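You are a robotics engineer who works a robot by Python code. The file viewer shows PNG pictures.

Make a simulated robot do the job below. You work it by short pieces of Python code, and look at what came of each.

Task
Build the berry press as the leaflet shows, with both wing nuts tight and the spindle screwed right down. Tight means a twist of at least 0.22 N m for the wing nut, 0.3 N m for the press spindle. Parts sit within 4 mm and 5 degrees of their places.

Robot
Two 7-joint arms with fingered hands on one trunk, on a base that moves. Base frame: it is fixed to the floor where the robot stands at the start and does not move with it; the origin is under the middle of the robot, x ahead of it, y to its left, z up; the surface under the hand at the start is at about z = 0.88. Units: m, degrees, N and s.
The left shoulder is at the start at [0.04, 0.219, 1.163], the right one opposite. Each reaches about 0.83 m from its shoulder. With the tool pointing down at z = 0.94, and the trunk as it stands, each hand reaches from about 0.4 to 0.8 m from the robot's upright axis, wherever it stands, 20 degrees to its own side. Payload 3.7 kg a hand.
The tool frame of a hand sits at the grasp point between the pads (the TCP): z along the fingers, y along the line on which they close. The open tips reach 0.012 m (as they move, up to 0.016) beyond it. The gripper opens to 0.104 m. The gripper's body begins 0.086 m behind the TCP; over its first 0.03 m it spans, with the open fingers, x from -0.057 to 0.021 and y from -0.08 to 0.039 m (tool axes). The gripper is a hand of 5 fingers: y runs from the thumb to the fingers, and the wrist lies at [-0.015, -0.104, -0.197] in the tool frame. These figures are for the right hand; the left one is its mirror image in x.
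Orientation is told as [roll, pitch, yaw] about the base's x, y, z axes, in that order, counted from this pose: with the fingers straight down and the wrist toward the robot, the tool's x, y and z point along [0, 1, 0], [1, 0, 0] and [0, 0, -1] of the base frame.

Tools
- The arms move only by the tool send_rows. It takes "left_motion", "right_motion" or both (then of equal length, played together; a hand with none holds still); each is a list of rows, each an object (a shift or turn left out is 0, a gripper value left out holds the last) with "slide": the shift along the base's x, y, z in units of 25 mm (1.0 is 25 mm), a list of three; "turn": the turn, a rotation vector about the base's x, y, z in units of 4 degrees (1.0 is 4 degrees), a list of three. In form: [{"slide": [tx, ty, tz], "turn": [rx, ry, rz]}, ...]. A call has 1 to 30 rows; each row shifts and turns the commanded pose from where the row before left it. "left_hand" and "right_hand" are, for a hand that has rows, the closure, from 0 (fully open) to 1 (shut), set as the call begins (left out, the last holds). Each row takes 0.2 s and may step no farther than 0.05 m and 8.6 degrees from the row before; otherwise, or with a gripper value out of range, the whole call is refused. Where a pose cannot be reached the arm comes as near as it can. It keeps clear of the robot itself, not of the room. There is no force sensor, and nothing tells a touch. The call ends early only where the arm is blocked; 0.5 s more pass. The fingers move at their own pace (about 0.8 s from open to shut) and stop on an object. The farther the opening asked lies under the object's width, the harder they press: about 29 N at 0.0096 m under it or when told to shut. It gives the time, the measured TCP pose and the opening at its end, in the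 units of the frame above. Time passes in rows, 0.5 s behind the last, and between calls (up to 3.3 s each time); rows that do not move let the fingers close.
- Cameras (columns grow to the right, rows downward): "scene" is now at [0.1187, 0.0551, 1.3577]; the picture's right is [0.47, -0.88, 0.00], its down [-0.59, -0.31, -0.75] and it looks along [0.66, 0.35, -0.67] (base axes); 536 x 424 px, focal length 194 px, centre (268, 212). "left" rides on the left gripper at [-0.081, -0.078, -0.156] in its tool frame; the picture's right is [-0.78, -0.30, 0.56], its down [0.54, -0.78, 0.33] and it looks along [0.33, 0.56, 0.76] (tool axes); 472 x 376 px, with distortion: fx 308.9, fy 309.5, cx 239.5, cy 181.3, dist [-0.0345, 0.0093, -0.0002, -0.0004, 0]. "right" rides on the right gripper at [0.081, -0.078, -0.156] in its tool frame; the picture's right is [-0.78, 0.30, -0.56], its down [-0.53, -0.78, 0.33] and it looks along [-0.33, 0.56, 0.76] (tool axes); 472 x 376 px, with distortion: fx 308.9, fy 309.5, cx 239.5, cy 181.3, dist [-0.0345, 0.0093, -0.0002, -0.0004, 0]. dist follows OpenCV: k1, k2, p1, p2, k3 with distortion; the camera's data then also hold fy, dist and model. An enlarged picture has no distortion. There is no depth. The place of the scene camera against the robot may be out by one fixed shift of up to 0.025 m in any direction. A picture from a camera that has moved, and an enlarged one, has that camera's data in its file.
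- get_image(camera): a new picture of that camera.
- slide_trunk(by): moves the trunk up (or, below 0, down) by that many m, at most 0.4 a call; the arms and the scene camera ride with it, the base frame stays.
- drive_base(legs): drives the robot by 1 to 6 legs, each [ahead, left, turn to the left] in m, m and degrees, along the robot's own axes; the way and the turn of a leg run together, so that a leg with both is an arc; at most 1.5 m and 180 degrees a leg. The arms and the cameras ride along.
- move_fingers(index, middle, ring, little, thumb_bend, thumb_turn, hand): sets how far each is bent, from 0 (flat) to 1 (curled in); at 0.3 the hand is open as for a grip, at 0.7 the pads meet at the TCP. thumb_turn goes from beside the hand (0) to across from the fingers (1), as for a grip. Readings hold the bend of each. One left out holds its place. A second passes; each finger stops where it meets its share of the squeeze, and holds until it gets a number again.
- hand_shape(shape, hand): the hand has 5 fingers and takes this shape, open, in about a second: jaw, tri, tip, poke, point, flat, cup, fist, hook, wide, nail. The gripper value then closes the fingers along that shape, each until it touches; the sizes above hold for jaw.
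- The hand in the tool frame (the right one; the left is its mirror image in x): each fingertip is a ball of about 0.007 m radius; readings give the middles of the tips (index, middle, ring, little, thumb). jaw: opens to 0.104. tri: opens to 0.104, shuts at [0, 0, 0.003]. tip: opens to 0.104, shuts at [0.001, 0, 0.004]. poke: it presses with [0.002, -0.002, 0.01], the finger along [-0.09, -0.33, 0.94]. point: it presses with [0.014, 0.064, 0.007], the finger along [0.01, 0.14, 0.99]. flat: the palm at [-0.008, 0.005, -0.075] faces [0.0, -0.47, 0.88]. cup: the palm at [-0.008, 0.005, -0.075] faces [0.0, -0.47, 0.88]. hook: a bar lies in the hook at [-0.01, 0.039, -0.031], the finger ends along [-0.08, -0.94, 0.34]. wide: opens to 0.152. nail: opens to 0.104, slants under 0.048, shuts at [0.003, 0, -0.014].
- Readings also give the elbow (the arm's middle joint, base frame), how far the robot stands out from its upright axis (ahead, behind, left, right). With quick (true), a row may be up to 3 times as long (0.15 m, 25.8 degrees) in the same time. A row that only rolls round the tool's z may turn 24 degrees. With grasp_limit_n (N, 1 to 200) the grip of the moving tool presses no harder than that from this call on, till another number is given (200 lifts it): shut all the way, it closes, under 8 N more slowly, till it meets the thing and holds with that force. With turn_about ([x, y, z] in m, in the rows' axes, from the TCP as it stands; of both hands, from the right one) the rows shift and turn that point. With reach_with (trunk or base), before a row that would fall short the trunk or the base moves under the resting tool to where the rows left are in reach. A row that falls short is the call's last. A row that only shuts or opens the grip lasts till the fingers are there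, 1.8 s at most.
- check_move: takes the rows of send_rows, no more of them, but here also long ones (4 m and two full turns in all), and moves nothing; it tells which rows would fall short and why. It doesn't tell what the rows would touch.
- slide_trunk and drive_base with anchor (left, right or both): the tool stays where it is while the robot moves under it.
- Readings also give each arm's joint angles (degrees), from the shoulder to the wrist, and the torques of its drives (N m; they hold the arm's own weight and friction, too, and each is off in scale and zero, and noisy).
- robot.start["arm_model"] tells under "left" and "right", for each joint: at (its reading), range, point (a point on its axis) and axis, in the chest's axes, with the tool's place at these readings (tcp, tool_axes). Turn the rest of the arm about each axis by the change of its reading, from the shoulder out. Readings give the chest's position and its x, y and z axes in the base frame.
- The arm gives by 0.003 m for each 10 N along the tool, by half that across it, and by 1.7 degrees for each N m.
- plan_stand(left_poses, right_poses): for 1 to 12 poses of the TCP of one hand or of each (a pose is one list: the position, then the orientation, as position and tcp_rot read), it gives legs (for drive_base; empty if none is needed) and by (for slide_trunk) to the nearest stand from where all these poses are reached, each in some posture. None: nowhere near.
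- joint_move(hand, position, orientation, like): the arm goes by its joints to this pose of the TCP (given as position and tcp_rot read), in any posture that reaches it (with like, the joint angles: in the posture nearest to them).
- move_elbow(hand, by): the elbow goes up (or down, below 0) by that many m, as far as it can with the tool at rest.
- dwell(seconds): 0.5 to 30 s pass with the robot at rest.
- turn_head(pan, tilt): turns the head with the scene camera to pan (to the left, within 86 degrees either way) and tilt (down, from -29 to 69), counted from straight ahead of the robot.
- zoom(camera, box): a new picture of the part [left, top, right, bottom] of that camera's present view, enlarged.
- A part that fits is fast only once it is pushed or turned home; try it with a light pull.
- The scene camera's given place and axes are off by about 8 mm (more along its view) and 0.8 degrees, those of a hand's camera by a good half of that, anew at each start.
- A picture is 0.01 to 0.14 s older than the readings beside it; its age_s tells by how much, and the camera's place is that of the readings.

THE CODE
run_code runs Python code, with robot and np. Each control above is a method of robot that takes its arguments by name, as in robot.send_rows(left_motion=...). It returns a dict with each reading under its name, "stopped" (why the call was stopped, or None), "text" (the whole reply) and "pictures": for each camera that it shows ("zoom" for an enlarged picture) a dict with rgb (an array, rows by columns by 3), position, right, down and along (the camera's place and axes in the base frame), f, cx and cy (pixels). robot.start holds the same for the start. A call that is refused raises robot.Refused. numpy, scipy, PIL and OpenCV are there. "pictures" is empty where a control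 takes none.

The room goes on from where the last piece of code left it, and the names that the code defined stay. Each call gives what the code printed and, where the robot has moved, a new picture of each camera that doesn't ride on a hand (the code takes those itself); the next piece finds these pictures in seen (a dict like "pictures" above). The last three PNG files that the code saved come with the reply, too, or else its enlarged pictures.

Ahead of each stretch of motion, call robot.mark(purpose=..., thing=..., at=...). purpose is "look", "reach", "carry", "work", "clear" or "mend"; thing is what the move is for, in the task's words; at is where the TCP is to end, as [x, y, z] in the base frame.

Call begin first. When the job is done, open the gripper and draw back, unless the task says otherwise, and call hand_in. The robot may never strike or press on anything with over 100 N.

Request:
begin()

```text
The code runs in /workdir/runs/start0.
clock: 0.0
left_position: [0.3816, 0.4704, 1.0911]
left_tcp_rot: [-0.1, 0.0, 0.0]
left_opening: 0.1035
left_shape: jaw
left_bend: [0.3, 0.3, 0.3, 0.3, 0.3, 0.97]
left_fingertips: [[-0.0063, 0.0581, 0.0031], [0.0111, 0.0587, 0.0037], [0.0281, 0.06, -0.0003], [0.0424, 0.0567, -0.0186], [-0.0003, -0.0595, 0.0024]]
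left_joint angles: [18.9, 67.6, 28.0, 111.8, 72.8, -105.3, 10.5]
left_joint torques: [6.02, 12.23, 4.23, 1.61, -0.15, 0.79, 0.06]
left_elbow: [0.0957, 0.5155, 1.0615]
right_position: [0.3558, 0.0661, 1.1671]
right_tcp_rot: [0.0, 0.1, -0.1]
right_opening: 0.1036
right_shape: jaw
right_bend: [0.3, 0.3, 0.3, 0.3, 0.3, 0.97]
right_fingertips: [[0.0058, 0.058, 0.0031], [-0.0115, 0.0592, 0.0042], [-0.0275, 0.0583, 0.0009], [-0.0433, 0.0566, -0.0191], [0.0002, -0.0588, 0.0018]]
right_joint angles: [139.8, 7.9, -95.7, 107.3, -79.0, 82.6, -81.9]
right_joint torques: [9.97, 2.98, 4.54, -4.65, -0.84, 0.14, 0.04]
right_elbow: [0.2467, -0.2425, 1.4051]
trunk travel left (down, up): [-0.4, 0.071]
robot x, y, heading: [0.0005, 0.003, 0.0]
stands out: [0.458, 0.344, 0.585, 0.298]
chest position: [0.0007, 0.002, 1.1625]
chest axes: [[1.0, 0.0, -0.001], [0.0, 1.0, -0.0023], [0.001, 0.0023, 1.0]]
head pan, tilt: [28.1, 41.6]
at 0 s; pictures: scene
```

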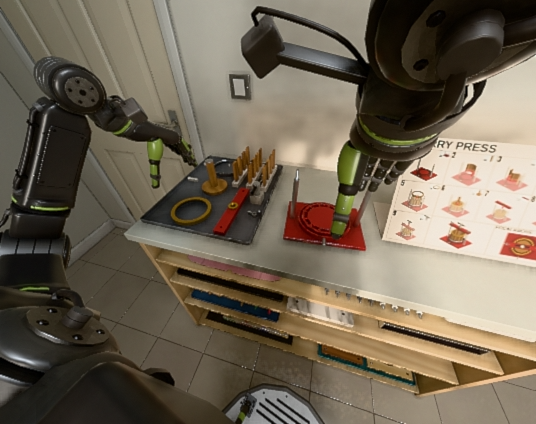

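```python
import numpy as np, cv2, json
from PIL import Image
print(robot.start.keys())
print(robot.start['arm_model'])
p=robot.start['pictures']['scene']
print({k:v for k,v in p.items() if k!='rgb'})
z1=robot.zoom(camera='scene',box=[375,130,536,270])
z2=robot.zoom(camera='scene',box=[135,135,295,255])
z3=robot.zoom(camera='scene',box=[270,150,390,260])
for i,z in enumerate([z1,z2,z3]):
    q=z['pictures']['zoom']
    print(q['rgb'].shape,{k:v for k,v in q.items() if k!='rgb'})
    Image.fromarray(q['rgb']).save(f'z{i}.png')
```

```text
dict_keys(['stopped', 'text', 'clock', 'left_position', 'left_tcp_rot', 'left_opening', 'left_shape', 'left_bend', 'left_fingertips', 'left_joint angles', 'left_joint torques', 'left_elbow', 'right_position', 'right_tcp_rot', 'right_opening', 'right_shape', 'right_bend', 'right_fingertips', 'right_joint angles', 'right_joint torques', 'right_elbow', 'trunk travel left (down, up)', 'robot x, y, heading', 'stands out', 'chest position', 'chest axes', 'head pan, tilt', 'pictures', 'arm_model'])
{'left': {'at': [18.93, 67.6, 27.98, 111.8, 72.77, -105.26, 10.53], 'range': [[-66.0, 170.0], [-23.0, 147.0], [-147.0, 147.0], [2.0, 144.0], [-164.0, 164.0], [-115.0, 115.0], [-172.0, 172.0]], 'point': [[0.0388, 0.1479, 0.001], [0.0388, 0.2165, 0.0011], [0.0506, 0.3045, -0.033], [0.092, 0.5135, -0.0985], [0.1556, 0.5152, -0.0268], [0.2747, 0.4796, 0.1287], [0.3078, 0.4797, 0.0848]], 'axis': [[0.0, -1.0, -0.0023], [0.9456, -0.0007, 0.3254], [-0.124, -0.9254, 0.3582], [0.7093, -0.3351, -0.6201], [-0.5982, 0.1791, -0.781], [-0.1459, -0.9828, -0.1135], [-0.6027, -0.0027, 0.798]], 'slides': [False, False, False, False, False, False, False], 'tcp': [0.3793, 0.4653, -0.0685], 'tool_axes': [[0.0002, 1.0, 0.0035], [1.0, -0.0002, 0.0011], [0.0011, 0.0035, -1.0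]]}, 'right': {'at': [139.79, 7.9, -95.69, 107.25, -78.98, 82.56, -81.95], 'range': [[-66.0, 170.0], [-23.0, 147.0], [-147.0, 147.0], [2.0, 144.0], [-164.0, 164.0], [-115.0, 115.0], [-172.0, 172.0]], 'point': [[0.0388, -0.1533, 0.0003], [0.0388, -0.2218, 0.0001], [0.0996, -0.2351, 0.0721], [0.2447, -0.2463, 0.241], [0.2548, -0.151, 0.2385], [0.2483, 0.0446, 0.202], [0.2814, 0.0447, 0.1581]], 'axis': [[0.0, -1.0, -0.0023], [0.7643, 0.0015, -0.6449], [0.6388, -0.1392, 0.7567], [-0.7517, 0.0966, 0.6523], [-0.0329, 0.9825, -0.1835], [-0.7901, -0.138, -0.5972], [0.6026, 0.003, -0.798]], 'slides': [False, False, False, False, False, False, False], 'tcp': [0.3529, 0.0603, 0.0049], 'tool_axes': [[-0.0001, 1.0, 0.0037], [1.0, 0.0001, 0.001], [0.001, 0.0037, -1.0]]}}
{'position': array([0.1187, 0.0551, 1.3577]), 'right': array([ 0.4713, -0.882 ,  0.0016]), 'down': array([-0.5865, -0.3147, -0.7463]), 'along': array([ 0.6588,  0.3508, -0.6656]), 'f': 193.9, 'cx': 268.0, 'cy': 212.0, 'age_s': 0.026}
(424, 536, 3) {'position': array([0.1187, 0.0551, 1.3577]), 'right': array([ 0.4713, -0.882 ,  0.0016]), 'down': array([-0.5865, -0.3147, -0.7463]), 'along': array([ 0.6588,  0.3508, -0.6656]), 'f': 587.2, 'cx': -275.7, 'cy': 248.3, 'age_s': 0.026}
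(424, 536, 3) {'position': array([0.1187, 0.0551, 1.3577]), 'right': array([ 0.4713, -0.882 ,  0.0016]), 'down': array([-0.5865, -0.3147, -0.7463]), 'along': array([ 0.6588,  0.3508, -0.6656]), 'f': 649.6, 'cx': 445.6, 'cy': 268.9, 'age_s': 0.026}
(424, 536, 3) {'position': array([0.1187, 0.0551, 1.3577]), 'right': array([ 0.4713, -0.882 ,  0.0016]), 'down': array([-0.5865, -0.3147, -0.7463]), 'along': array([ 0.6588,  0.3508, -0.6656]), 'f': 747.4, 'cx': 29.0, 'cy': 239.0, 'age_s': 0.026}
at 0 s; pictures: z0.png, z1.png, z2.png
```

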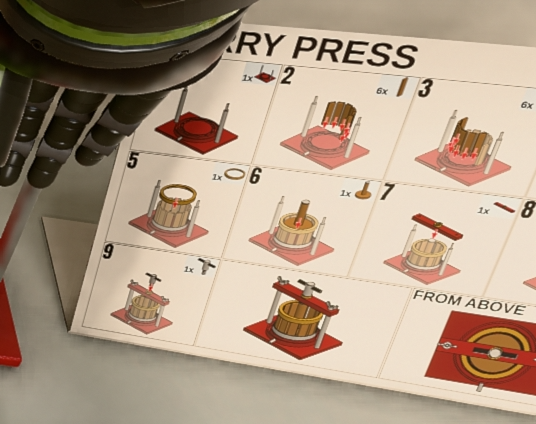

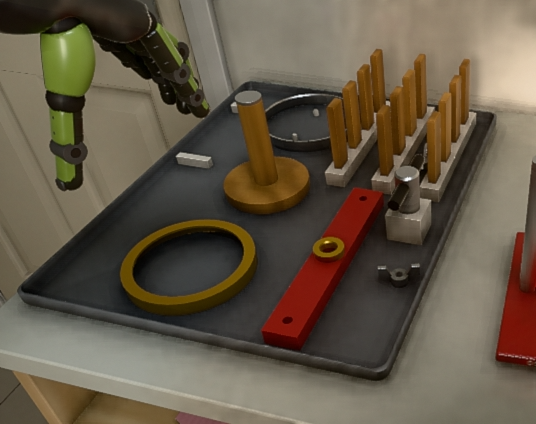

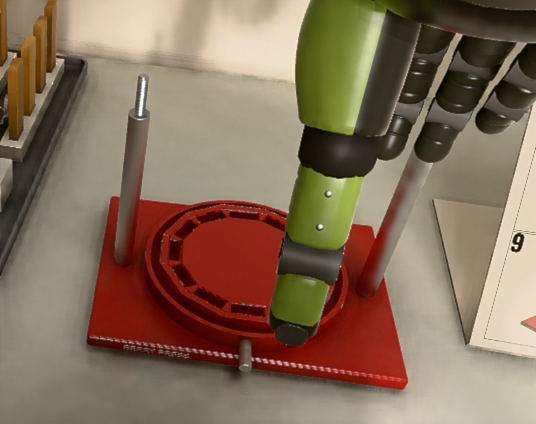

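```python
def pic(cam,name=None):
    r=robot.get_image(camera=cam)
    q=r['pictures'][cam]
    if name: Image.fromarray(q['rgb']).save(name)
    return q
def zoom(cam,box,name=None):
    r=robot.zoom(camera=cam,box=[int(b) for b in box])
    q=r['pictures']['zoom']
    if name: Image.fromarray(q['rgb']).save(name)
    return q
L0=pic('left','l.png');R0=pic('right','r.png')
for q in (L0,R0): print({k:v for k,v in q.items() if k!='rgb'})
```

```text
{'position': array([0.3032, 0.3889, 1.2468]), 'right': array([-0.2965, -0.7775, -0.5545]), 'down': array([-0.7781,  0.5335, -0.3318]), 'along': array([ 0.5538,  0.3331, -0.7631]), 'f': 308.9, 'cx': 239.5, 'cy': 181.3, 'fy': 309.5, 'dist': array([-0.0345,  0.0093, -0.0002, -0.0004,  0.    ]), 'model': 'radial', 'age_s': 0.046}
{'position': array([0.2781, 0.1477, 1.321 ]), 'right': array([ 0.2963, -0.7764,  0.5561]), 'down': array([-0.7773, -0.5344, -0.3319]), 'along': array([ 0.5549, -0.334 , -0.7619]), 'f': 308.9, 'cx': 239.5, 'cy': 181.3, 'fy': 309.5, 'dist': array([-0.0345,  0.0093, -0.0002, -0.0004,  0.    ]), 'model': 'radial', 'age_s': 0.044}
at 0 s; pictures: l.png, r.png
```

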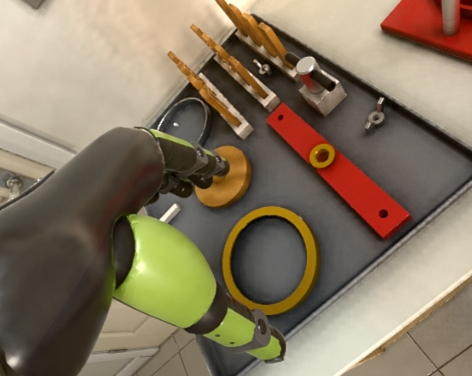

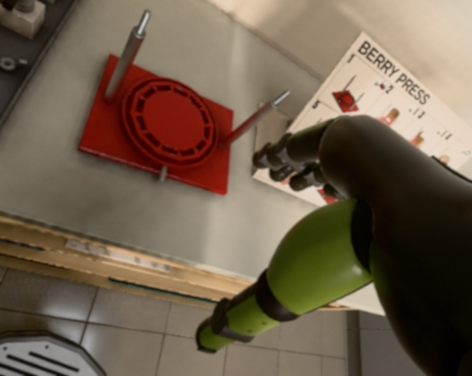

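```python
S0=robot.start['pictures']['scene']
Z_tray0=z2['pictures']['zoom']; Z_base0=z3['pictures']['zoom']
# more zooms from this head pose first
zs0={}
for n,b in dict(staves=[215,138,290,208],front=[205,185,285,245],back=[180,150,240,200],ring=[160,185,225,235]).items():
    zs0[n]=zoom('scene',b,f's0_{n}.png')
robot.mark(purpose='look',thing='leaflet',at=[0.3558,0.0661,1.1671])
r=robot.turn_head(pan=-15,tilt=38)
print(r['text'])
```

```text
clock: 1.5
left_position: [0.3813, 0.4705, 1.091]
left_tcp_rot: [-0.1, 0.0, 0.0]
left_opening: 0.1035
left_shape: jaw
left_bend: [0.3, 0.3, 0.3, 0.3, 0.3, 0.97]
left_fingertips: [[-0.0063, 0.0581, 0.0031], [0.0111, 0.0587, 0.0037], [0.0281, 0.06, -0.0003], [0.0424, 0.0567, -0.0186], [-0.0003, -0.0595, 0.0024]]
left_joint angles: [18.9, 67.6, 28.1, 111.8, 72.8, -105.3, 10.5]
left_joint torques: [6.56, 12.1, 3.93, 1.42, -0.1, 0.73, 0.06]
left_elbow: [0.0957, 0.5155, 1.0615]
right_position: [0.3558, 0.0662, 1.1673]
right_tcp_rot: [0.0, 0.1, -0.1]
right_opening: 0.1036
right_shape: jaw
right_bend: [0.3, 0.3, 0.3, 0.3, 0.3, 0.97]
right_fingertips: [[0.0058, 0.058, 0.0031], [-0.0115, 0.0592, 0.0042], [-0.0275, 0.0583, 0.0009], [-0.0433, 0.0566, -0.0191], [0.0002, -0.0588, 0.0018]]
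right_joint angles: [139.8, 7.9, -95.7, 107.1, -78.9, 82.6, -82.0]
right_joint torques: [9.89, 2.67, 4.56, -4.66, -0.83, 0.14, 0.03]
right_elbow: [0.2467, -0.2425, 1.4051]
trunk travel left (down, up): [-0.4, 0.071]
robot x, y, heading: [0.0005, 0.003, 0.0]
stands out: [0.457, 0.344, 0.585, 0.298]
chest position: [0.0007, 0.002, 1.1625]
chest axes: [[1.0, 0.0, -0.001], [0.0, 1.0, -0.0023], [0.001, 0.0023, 1.0]]
head pan, tilt: [-15.0, 37.9]
at 2 s; pictures: scene, s0_front.png, s0_back.png, s0_ring.png
```

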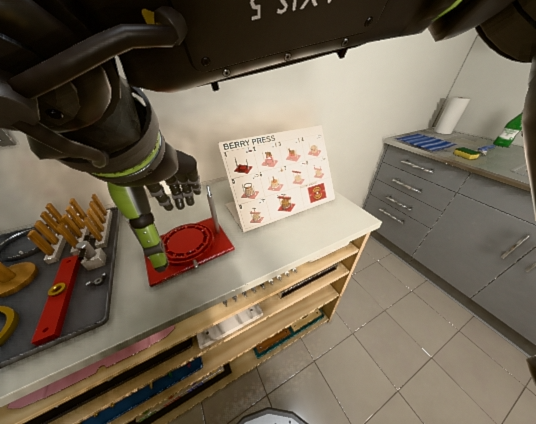

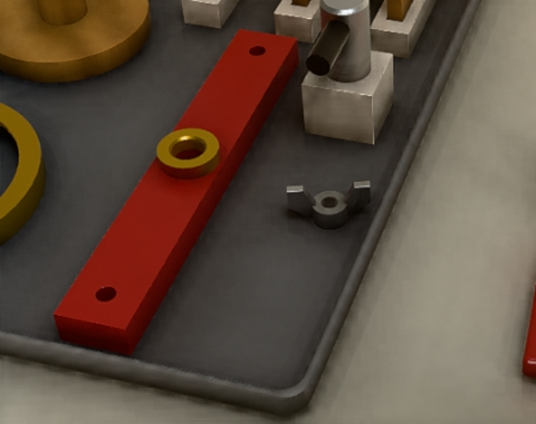

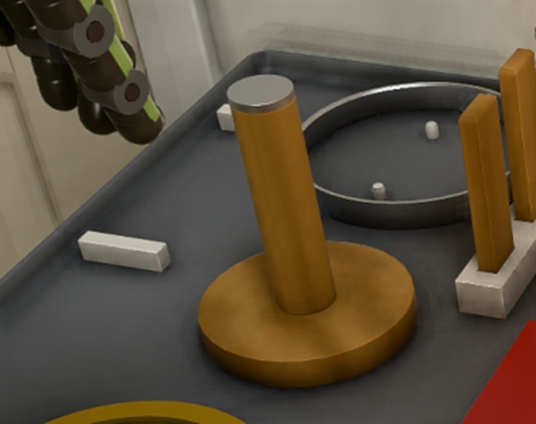

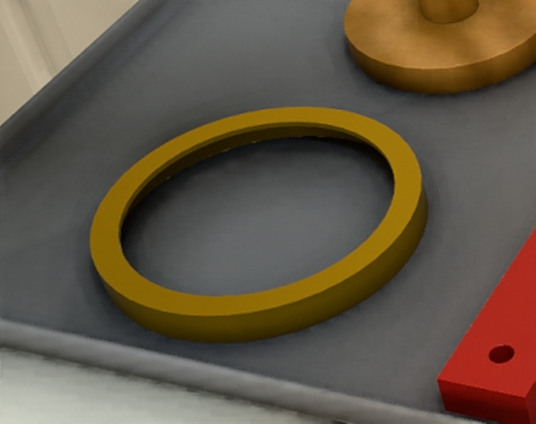

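```python
S1=seen['scene']
def up(q,name,s=2):
    im=Image.fromarray(q['rgb']); im=im.resize((im.width*s,im.height*s),Image.LANCZOS); im.save(name)
a=zoom('scene',[215,122,340,232]); up(a,'a.png')
b=zoom('scene',[220,140,290,195]); up(b,'b.png')
c=zoom('scene',[270,130,340,185]); up(c,'c.png')
```

```text
at 2 s; pictures: a.png, b.png, c.png
```

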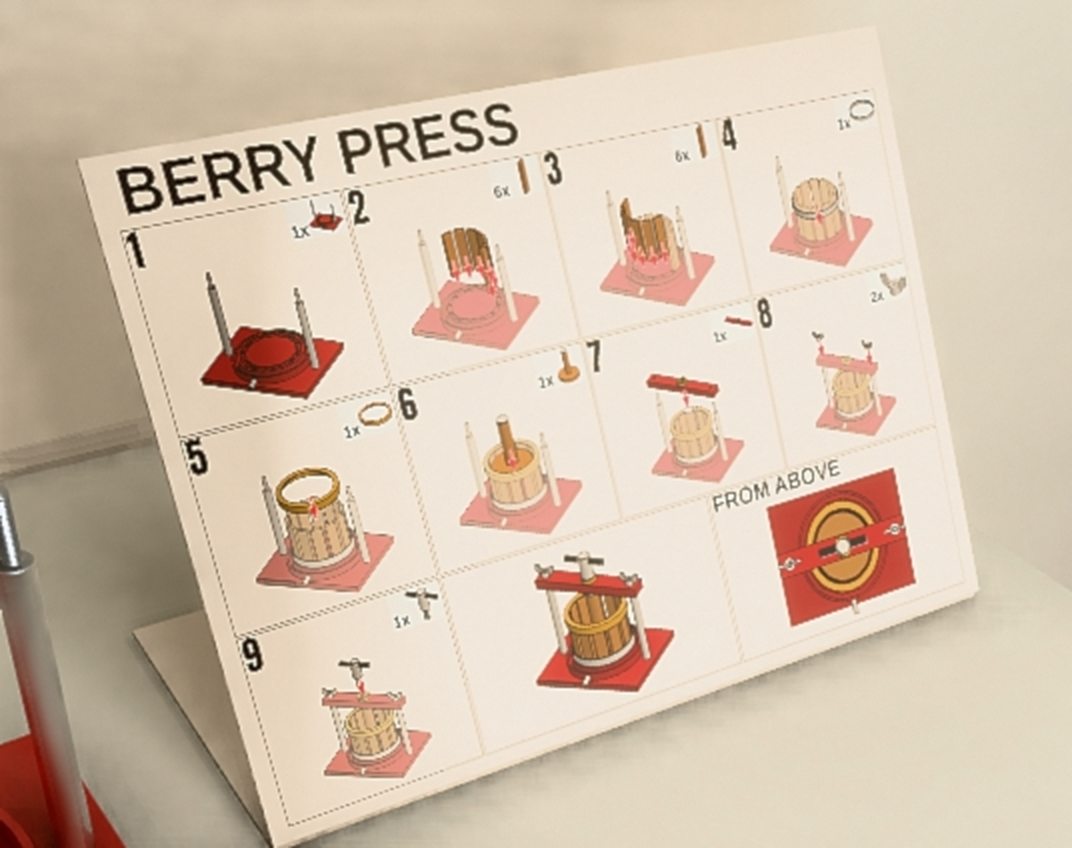

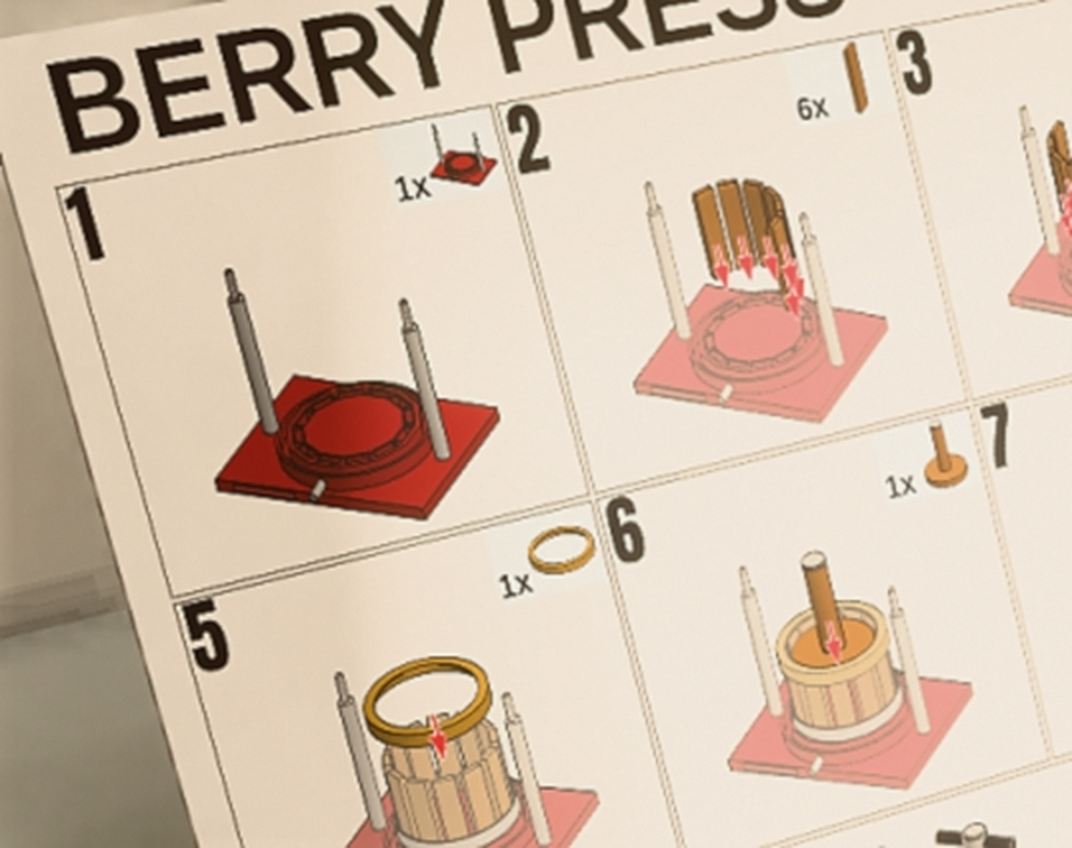

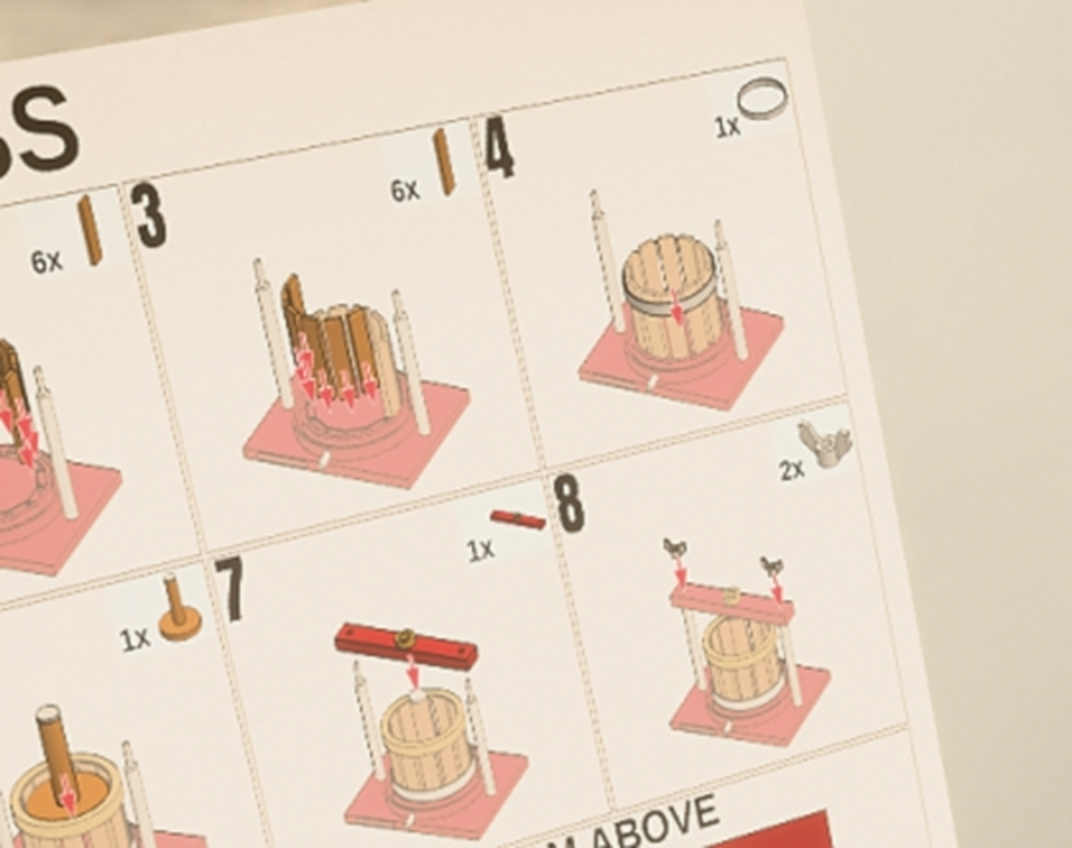

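```python
a=zoom('scene',[228,172,298,228]); up(a,'a.png')
b=zoom('scene',[272,160,342,215]); up(b,'b.png')
c=zoom('scene',[135,195,245,290]); up(c,'c.png')
```

```text
at 2 s; pictures: a.png, b.png, c.png
```

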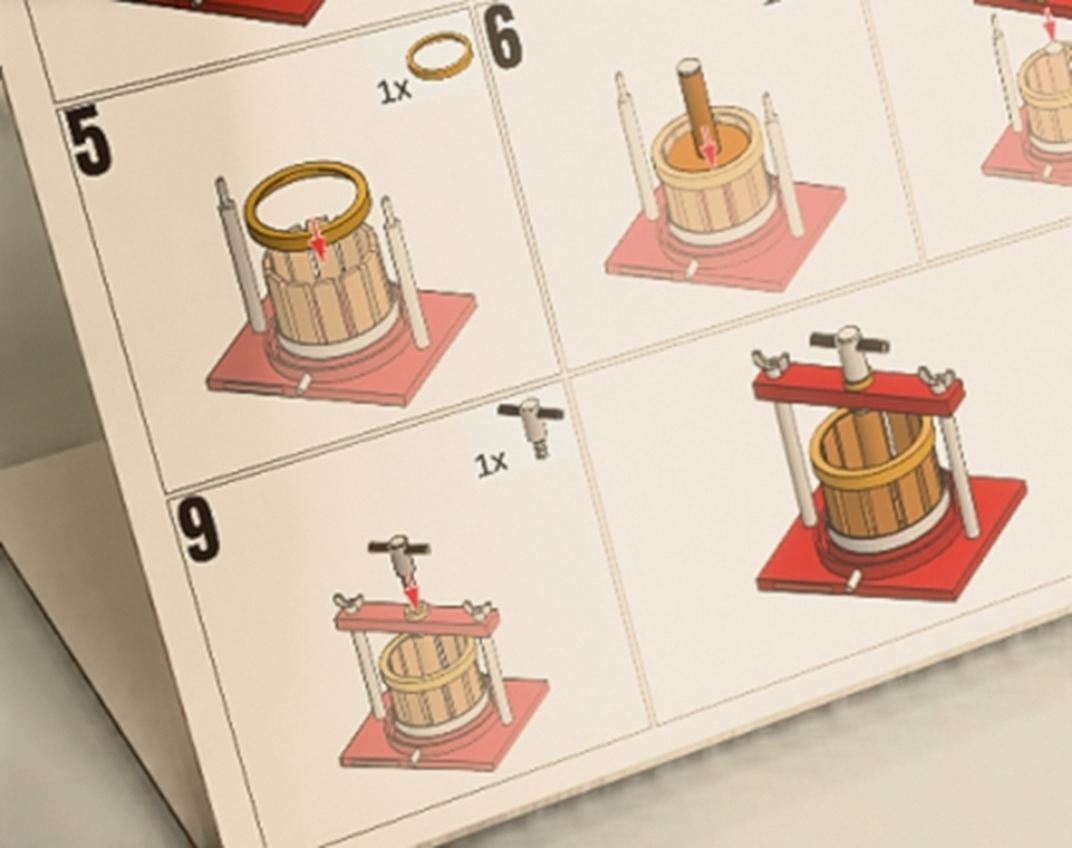

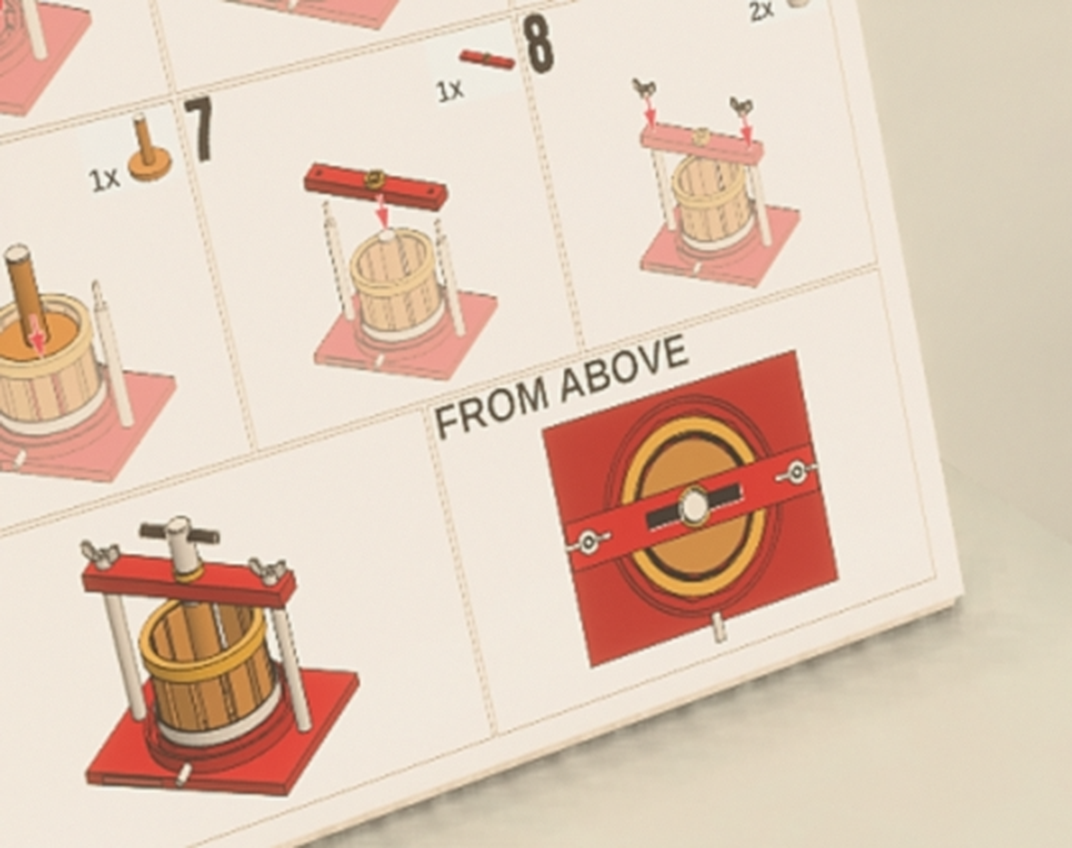

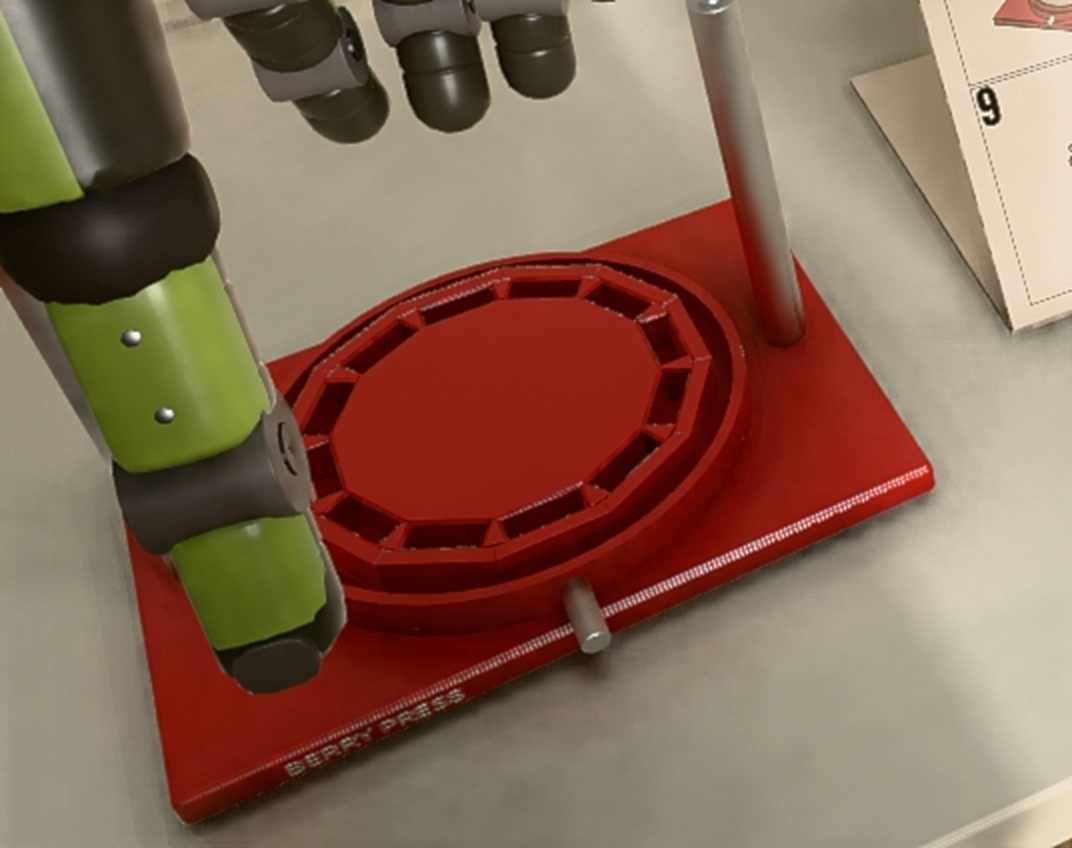

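```python
S1_base=c
Rb=zoom('right',[65,0,305,200]); up(Rb,'a.png')
Rb2=zoom('right',[105,65,235,185]); up(Rb2,'b.png')
Ls=zoom('left',[150,0,360,165]); up(Ls,'c.png')
for q in (Rb,Rb2,Ls): print(q['rgb'].shape,{k:v for k,v in q.items() if k!='rgb'})
```

```text
(376, 472, 3) {'position': array([0.2784, 0.148 , 1.3211]), 'right': array([ 0.2968, -0.7759,  0.5566]), 'down': array([-0.7777, -0.5347, -0.3306]), 'along': array([ 0.5541, -0.3348, -0.7621]), 'f': 572.2, 'cx': 339.1, 'cy': 341.3, 'age_s': 0.043}
(376, 472, 3) {'position': array([0.2784, 0.148 , 1.3211]), 'right': array([ 0.2968, -0.7759,  0.5566]), 'down': array([-0.7777, -0.5347, -0.3306]), 'along': array([ 0.5541, -0.3348, -0.7621]), 'f': 960.9, 'cx': 454.1, 'cy': 364.5, 'age_s': 0.043}
(376, 472, 3) {'position': array([0.303 , 0.3892, 1.2469]), 'right': array([-0.2971, -0.7781, -0.5533]), 'down': array([-0.7784,  0.5331, -0.3316]), 'along': array([ 0.553 ,  0.3321, -0.7641]), 'f': 684.5, 'cx': 200.6, 'cy': 409.6, 'age_s': 0.045}
at 2 s; pictures: a.png, b.png, c.png
```

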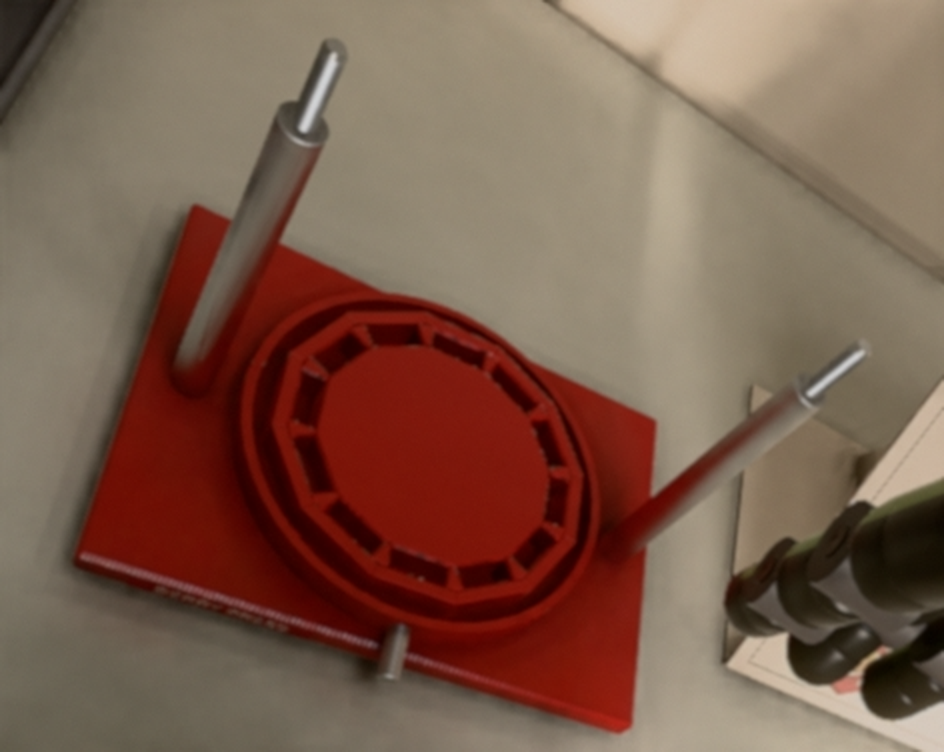

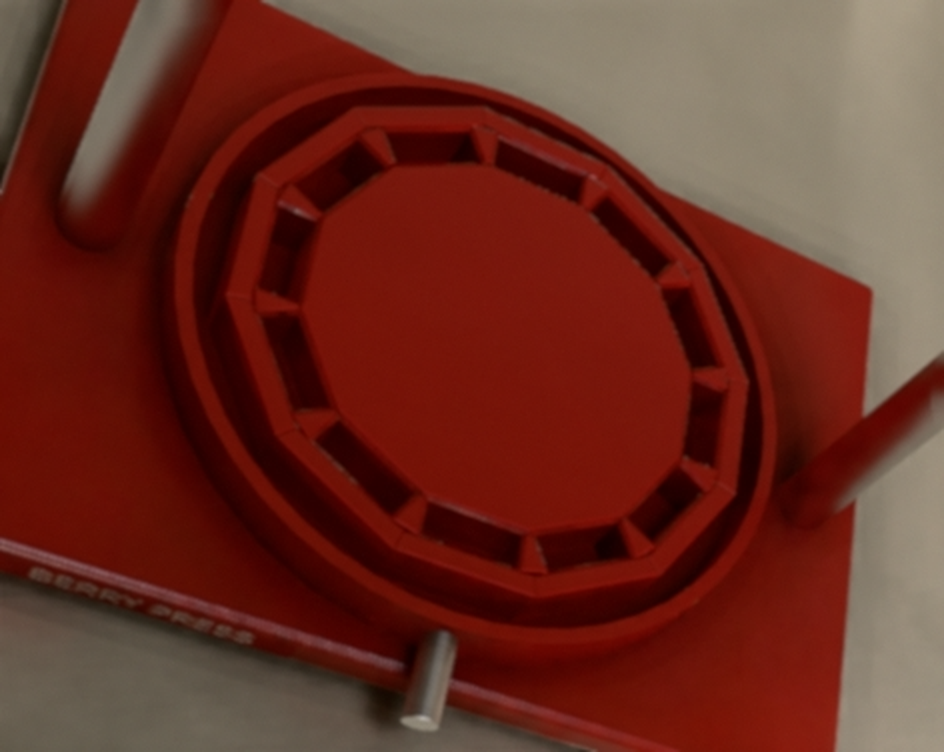

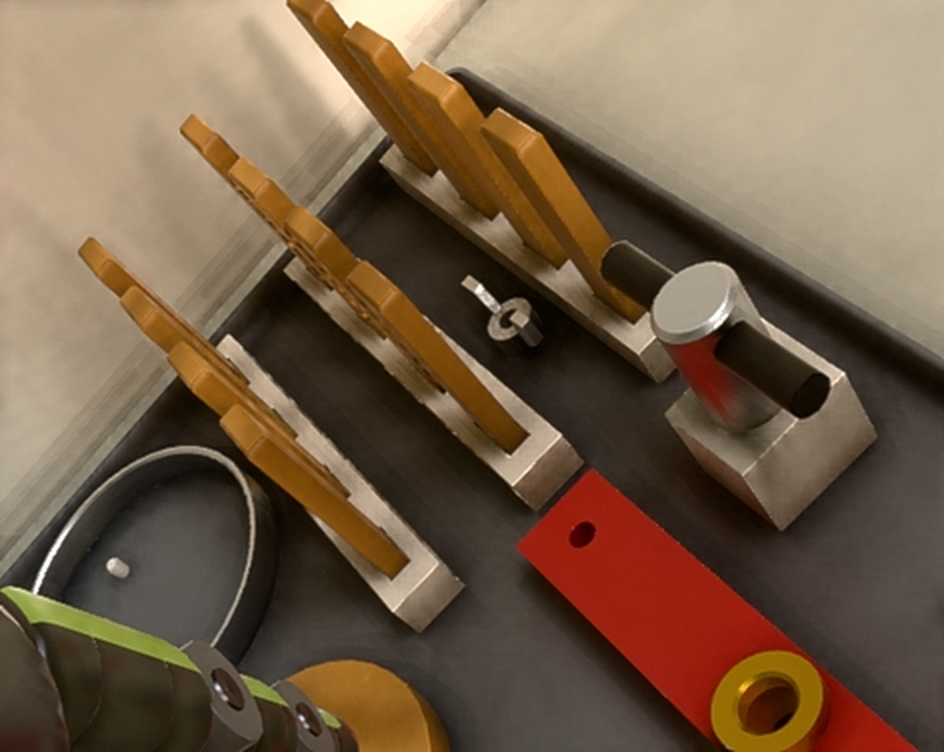

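```python
Lf=zoom('left',[255,50,445,250]); up(Lf,'a.png')
S1_t=zoom('scene',[0,185,125,305]); up(S1_t,'b.png')
up(zs0['staves'],'c.png')
for q in (Lf,S1_t,zs0['staves'],S1): print(q['rgb'].shape,{k:v for k,v in q.items() if k!='rgb'})
```

```text
(376, 472, 3) {'position': array([0.303 , 0.3892, 1.2469]), 'right': array([-0.2971, -0.7781, -0.5533]), 'down': array([-0.7784,  0.5331, -0.3316]), 'along': array([ 0.553 ,  0.3321, -0.7641]), 'f': 572.2, 'cx': 27.5, 'cy': 247.1, 'age_s': 0.045}
(424, 536, 3) {'position': array([ 0.1318, -0.0266,  1.3651]), 'right': array([-0.2596, -0.9657,  0.0025]), 'down': array([-0.5946,  0.1578, -0.7884]), 'along': array([ 0.7609, -0.2062, -0.6152]), 'f': 685.1, 'cx': 946.9, 'cy': 95.4, 'age_s': 0.025}
(424, 536, 3) {'position': array([0.1187, 0.0551, 1.3577]), 'right': array([ 0.4713, -0.882 ,  0.0016]), 'down': array([-0.5865, -0.3147, -0.7463]), 'along': array([ 0.6588,  0.3508, -0.6656]), 'f': 1174.5, 'cx': 361.9, 'cy': 448.2, 'age_s': 0.026}
(424, 536, 3) {'position': array([ 0.1318, -0.0266,  1.3651]), 'right': array([-0.2596, -0.9657,  0.0025]), 'down': array([-0.5946,  0.1578, -0.7884]), 'along': array([ 0.7609, -0.2062, -0.6152]), 'f': 193.9, 'cx': 268.0, 'cy': 212.0, 'age_s': 0.025}
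at 2 s; pictures: a.png, b.png, c.png
```

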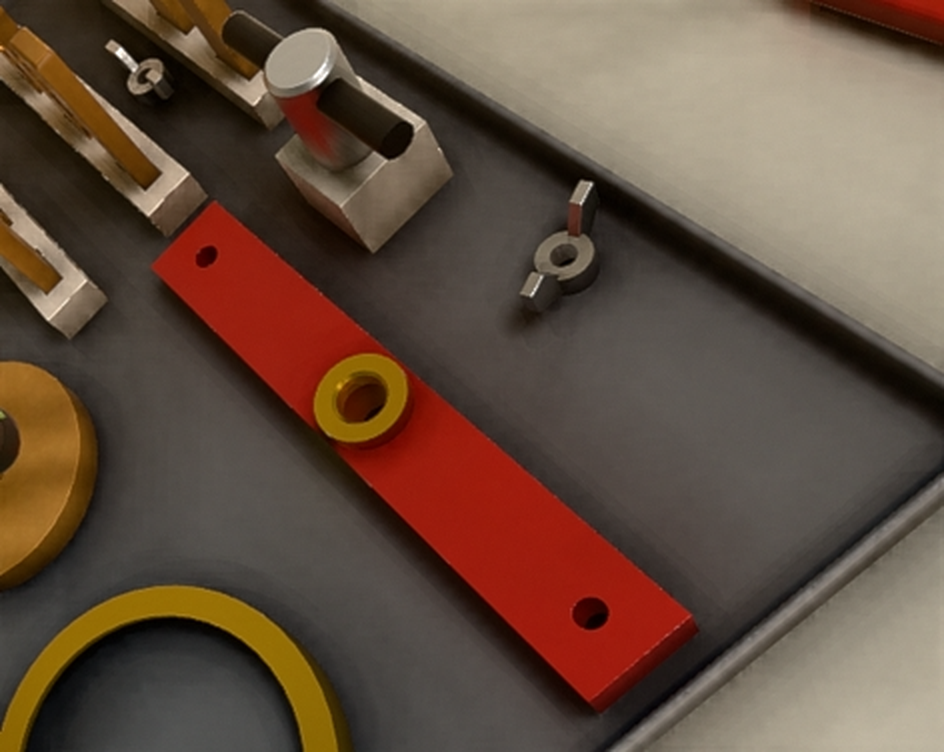

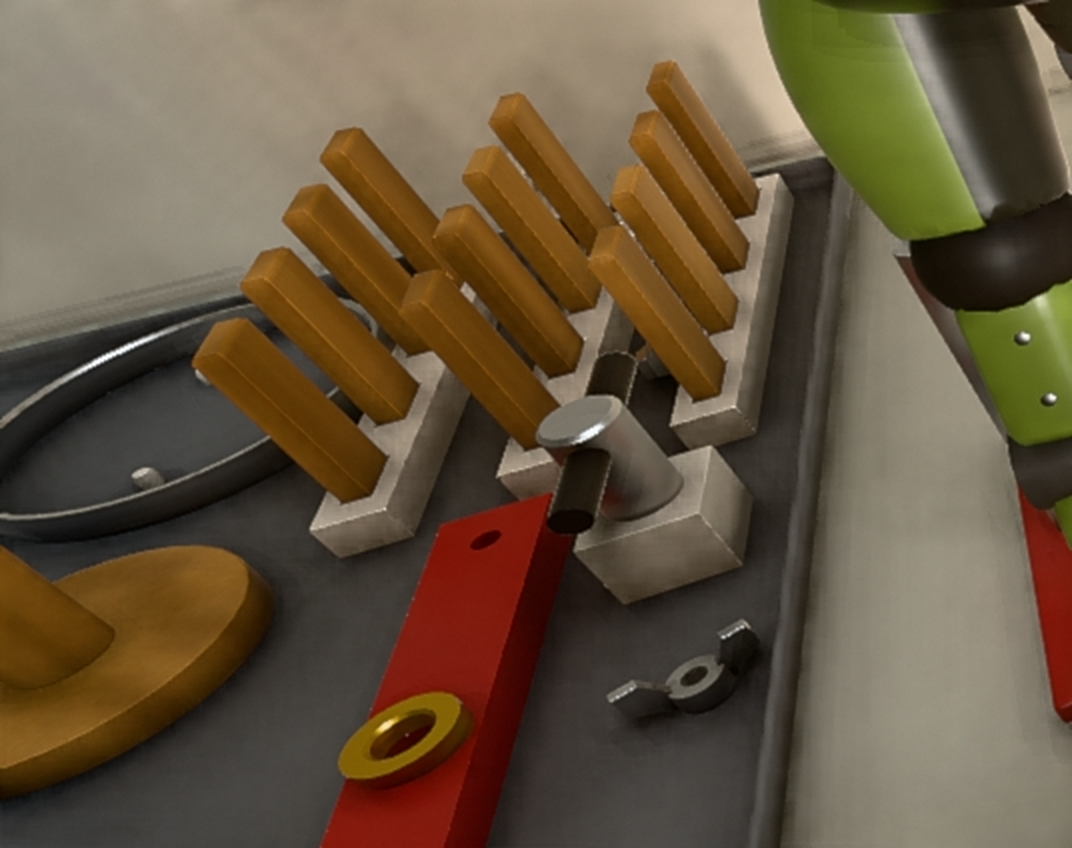

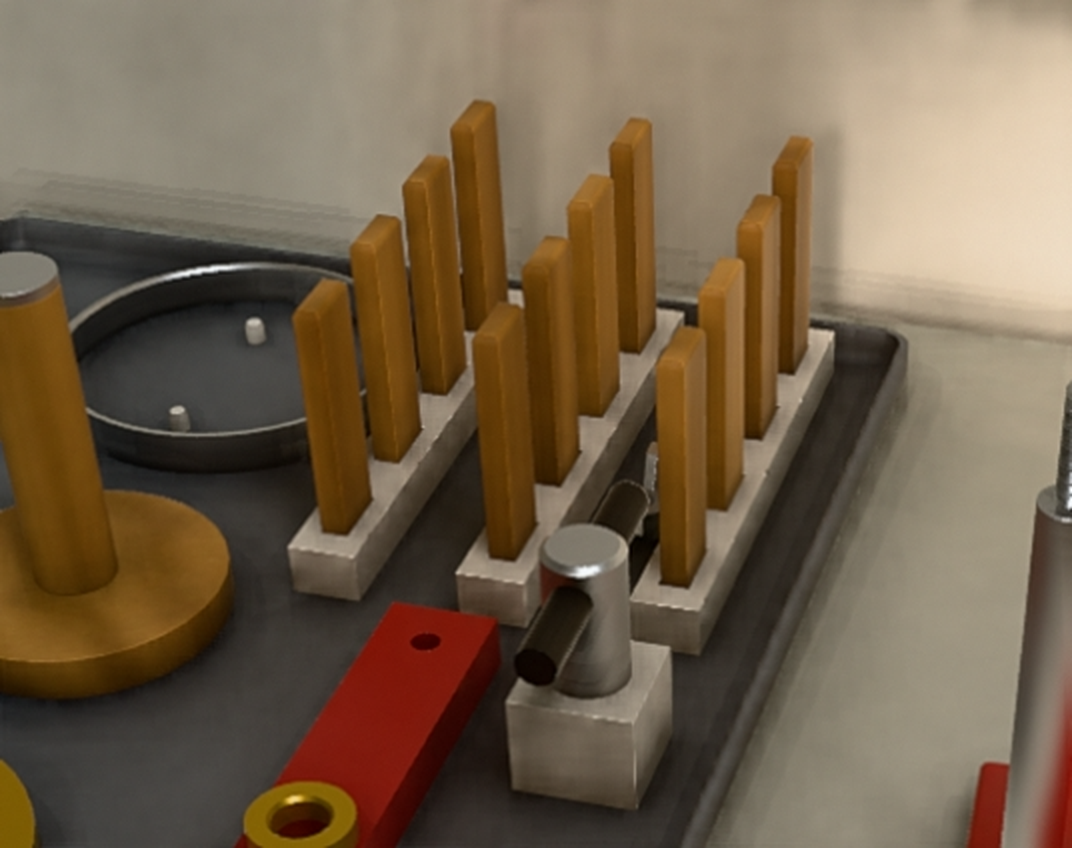

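```python
from scipy.spatial.transform import Rotation as Rot
from scipy.optimize import least_squares
np.set_printoptions(precision=4,suppress=True,linewidth=160)
def camR(q):
    M=np.array([q['right'],q['down'],q['along']]).T
    u,_,vt=np.linalg.svd(M); return u@vt
def ray(q,u,v):
    if 'dist' in q and q['dist'] is not None:
        K=np.array([[q['f'],0,q['cx']],[0,q['fy'],q['cy']],[0,0,1.]])
        x,y=cv2.undistortPoints(np.array([[[u,v]]],float),K,np.array(q['dist']))[0,0]
    else: x,y=(u-q['cx'])/q['f'],(v-q['cy'])/q['f']
    d=camR(q)@np.array([x,y,1]); return np.array(q['position']),d/np.linalg.norm(d)
def tri(obs):
    A=np.zeros((3,3));b=np.zeros(3)
    for o,d in obs:
        P=np.eye(3)-np.outer(d,d);A+=P;b+=P@o
    X=np.linalg.solve(A,b)
    return X,[np.linalg.norm((np.eye(3)-np.outer(d,d))@(X-o)) for o,d in obs]
def onz(q,u,v,z):
    o,d=ray(q,u,v); return o+d*(z-o[2])/d[2]
OBS=[] # (camname,q,name,u,v)
def add(cam,q,s,**pts):
    for n,(u,v) in pts.items(): OBS.append((cam,q,n,u/s,v/s))
add('left',Ls,2,A0=(243,428),A1=(190,365),A2=(141,306),A3=(95,255),B0=(373,286),B1=(309,228),B2=(250,177),B3=(200,132),C0=(510,133),C1=(433,85),C2=(366,41),hf=(582,534),cfr=(590,468),cfl=(517,546),sp=(693,301),bush=(768,701),blkFL=(781,529),blkFR=(876,435),rAbr=(465,587),rAbl=(418,631))
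add('scene',zs0['staves'],2,A0=(320,297),A1=(377,232),A2=(427,171),A3=(474,114),B0=(499,322),B1=(546,253),B2=(590,190),B3=(631,133),C0=(682,345),C1=(721,276),C2=(759,211),C3=(793,152),hf=(425,641),cfl=(393,603),cfr=(496,618),sp=(584,547),bush=(300,815),blkFL=(512,792),blkFR=(636,809),rAbl=(294,591),rAbr=(359,600))
add('scene',S1_t,2,A0=(220,342),A1=(266,270),A2=(307,203),A3=(343,145),B0=(425,291),B1=(455,225),B2=(484,164),B3=(509,110),C0=(608,246),C1=(629,184),C2=(648,127),C3=(663,77),hf=(485,540),cfl=(440,525),sp=(581,420),bush=(402,735),wn1=(695,676),blkFL=(625,603),blkFR=(742,564),rAbl=(339,557),rAbr=(413,535))
add('left',Lf,2,hf=(206,256),hn=(590,612),bush=(362,397),wn1=(564,256),sp=(301,62),cnr=(692,613),cnl=(592,703),cfr=(215,200),cfl=(151,266),blkFL=(373,252),blkFR=(453,174))
add('scene',zs0['front'],1,hf=(257,50),hn=(106,293),bush=(188,149),wn1=(329,202),cnl=(55,316),cnr=(126,329),cfl=(241,30),cfr=(296,38),blkFL=(306,132),blkFR=(374,143))
add('right',Rb,2,rodL=(334,47),rodR=(862,347),FL=(80,555),FR=(632,722),BL=(194,206),BR=(656,420),spout=(388,675))
add('scene',S1_base,2,FL=(175,806),FR=(930,468),spout=(595,640))
add('scene',Z_base0,1,rodL=(143,78),BL=(111,197),FL=(88,338),FR=(407,380),spout=(245,368))
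names=sorted(set(o[2] for o in OBS))
for n in names:
    ob=[ray(q,u,v) for c,q,m,u,v in OBS if m==n]
    if len(ob)>1:
        X,e=tri(ob);print(n,X,np.round(np.array(e)*1000,1))
```

```text
A0 [0.6788 0.5102 0.9807] [12.   9.3  2.7]
A1 [0.7293 0.5225 0.9788] [12.4  9.9  2.7]
A2 [0.7804 0.5347 0.9779] [12.2  9.5  3. ]
A3 [0.8334 0.5485 0.9762] [11.8  9.6  2.6]
B0 [0.6951 0.4504 0.9789] [12.7  9.4  3.4]
B1 [0.7437 0.4618 0.9788] [12.5  9.7  2.9]
B2 [0.7955 0.4745 0.9774] [12.2  9.6  2.8]
B3 [0.8456 0.4861 0.9769] [12.1  9.6  2.8]
BL [0.6169 0.2413 0.9374] [4. 4.]
C0 [0.7079 0.3892 0.9798] [12.8  9.7  3.2]
C1 [0.7586 0.4015 0.9782] [12.4  9.4  3.1]
C2 [0.8096 0.4132 0.9775] [12.3  9.4  3.1]
C3 [0.8276 0.4055 1.0003] [2.9 2.9]
FL [0.4801 0.1978 0.9064] [4.8 2.  3.4]
FR [ 0.5599 -0.0298  0.8978] [8.  2.3 6.2]
blkFL [0.5896 0.3875 0.8829] [11.3  8.3  4.8 11.5  9.7]
blkFR [0.5994 0.3485 0.8826] [11.7  9.4  4.6 12.2  9.8]
bush [0.5195 0.4155 0.9126] [10.9  9.4  4.4 11.4  8.7]
cfl [0.6364 0.4625 0.9004] [11.8  9.3  4.5 11.8  9.8]
cfr [0.6437 0.4274 0.9002] [10.6 10.7 10.8 10.7]
cnl [0.3959 0.4052 0.9086] [9. 9.]
cnr [0.4055 0.3711 0.9073] [9. 9.]
hf [0.6224 0.4407 0.9011] [11.8  9.4  4.3 11.8  9.8]
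hn [0.4184 0.3927 0.9088] [9. 9.]
rAbl [0.6481 0.5138 0.883 ] [12.1  8.3  3.8]
rAbr [0.6535 0.4903 0.8827] [13.1  9.1  4.1]
rodL [0.5454 0.2015 1.103 ] [5.2 5.2]
sp [0.6145 0.3735 0.9591] [ 9.3 12.6  6.7  9.9]
spout [0.506  0.0811 0.9081] [7.  2.4 4.9]
wn1 [0.5352 0.338  0.8946] [ 3.8 12.5  8.7]
at 2 s; pictures: none, as the robot has not moved
```

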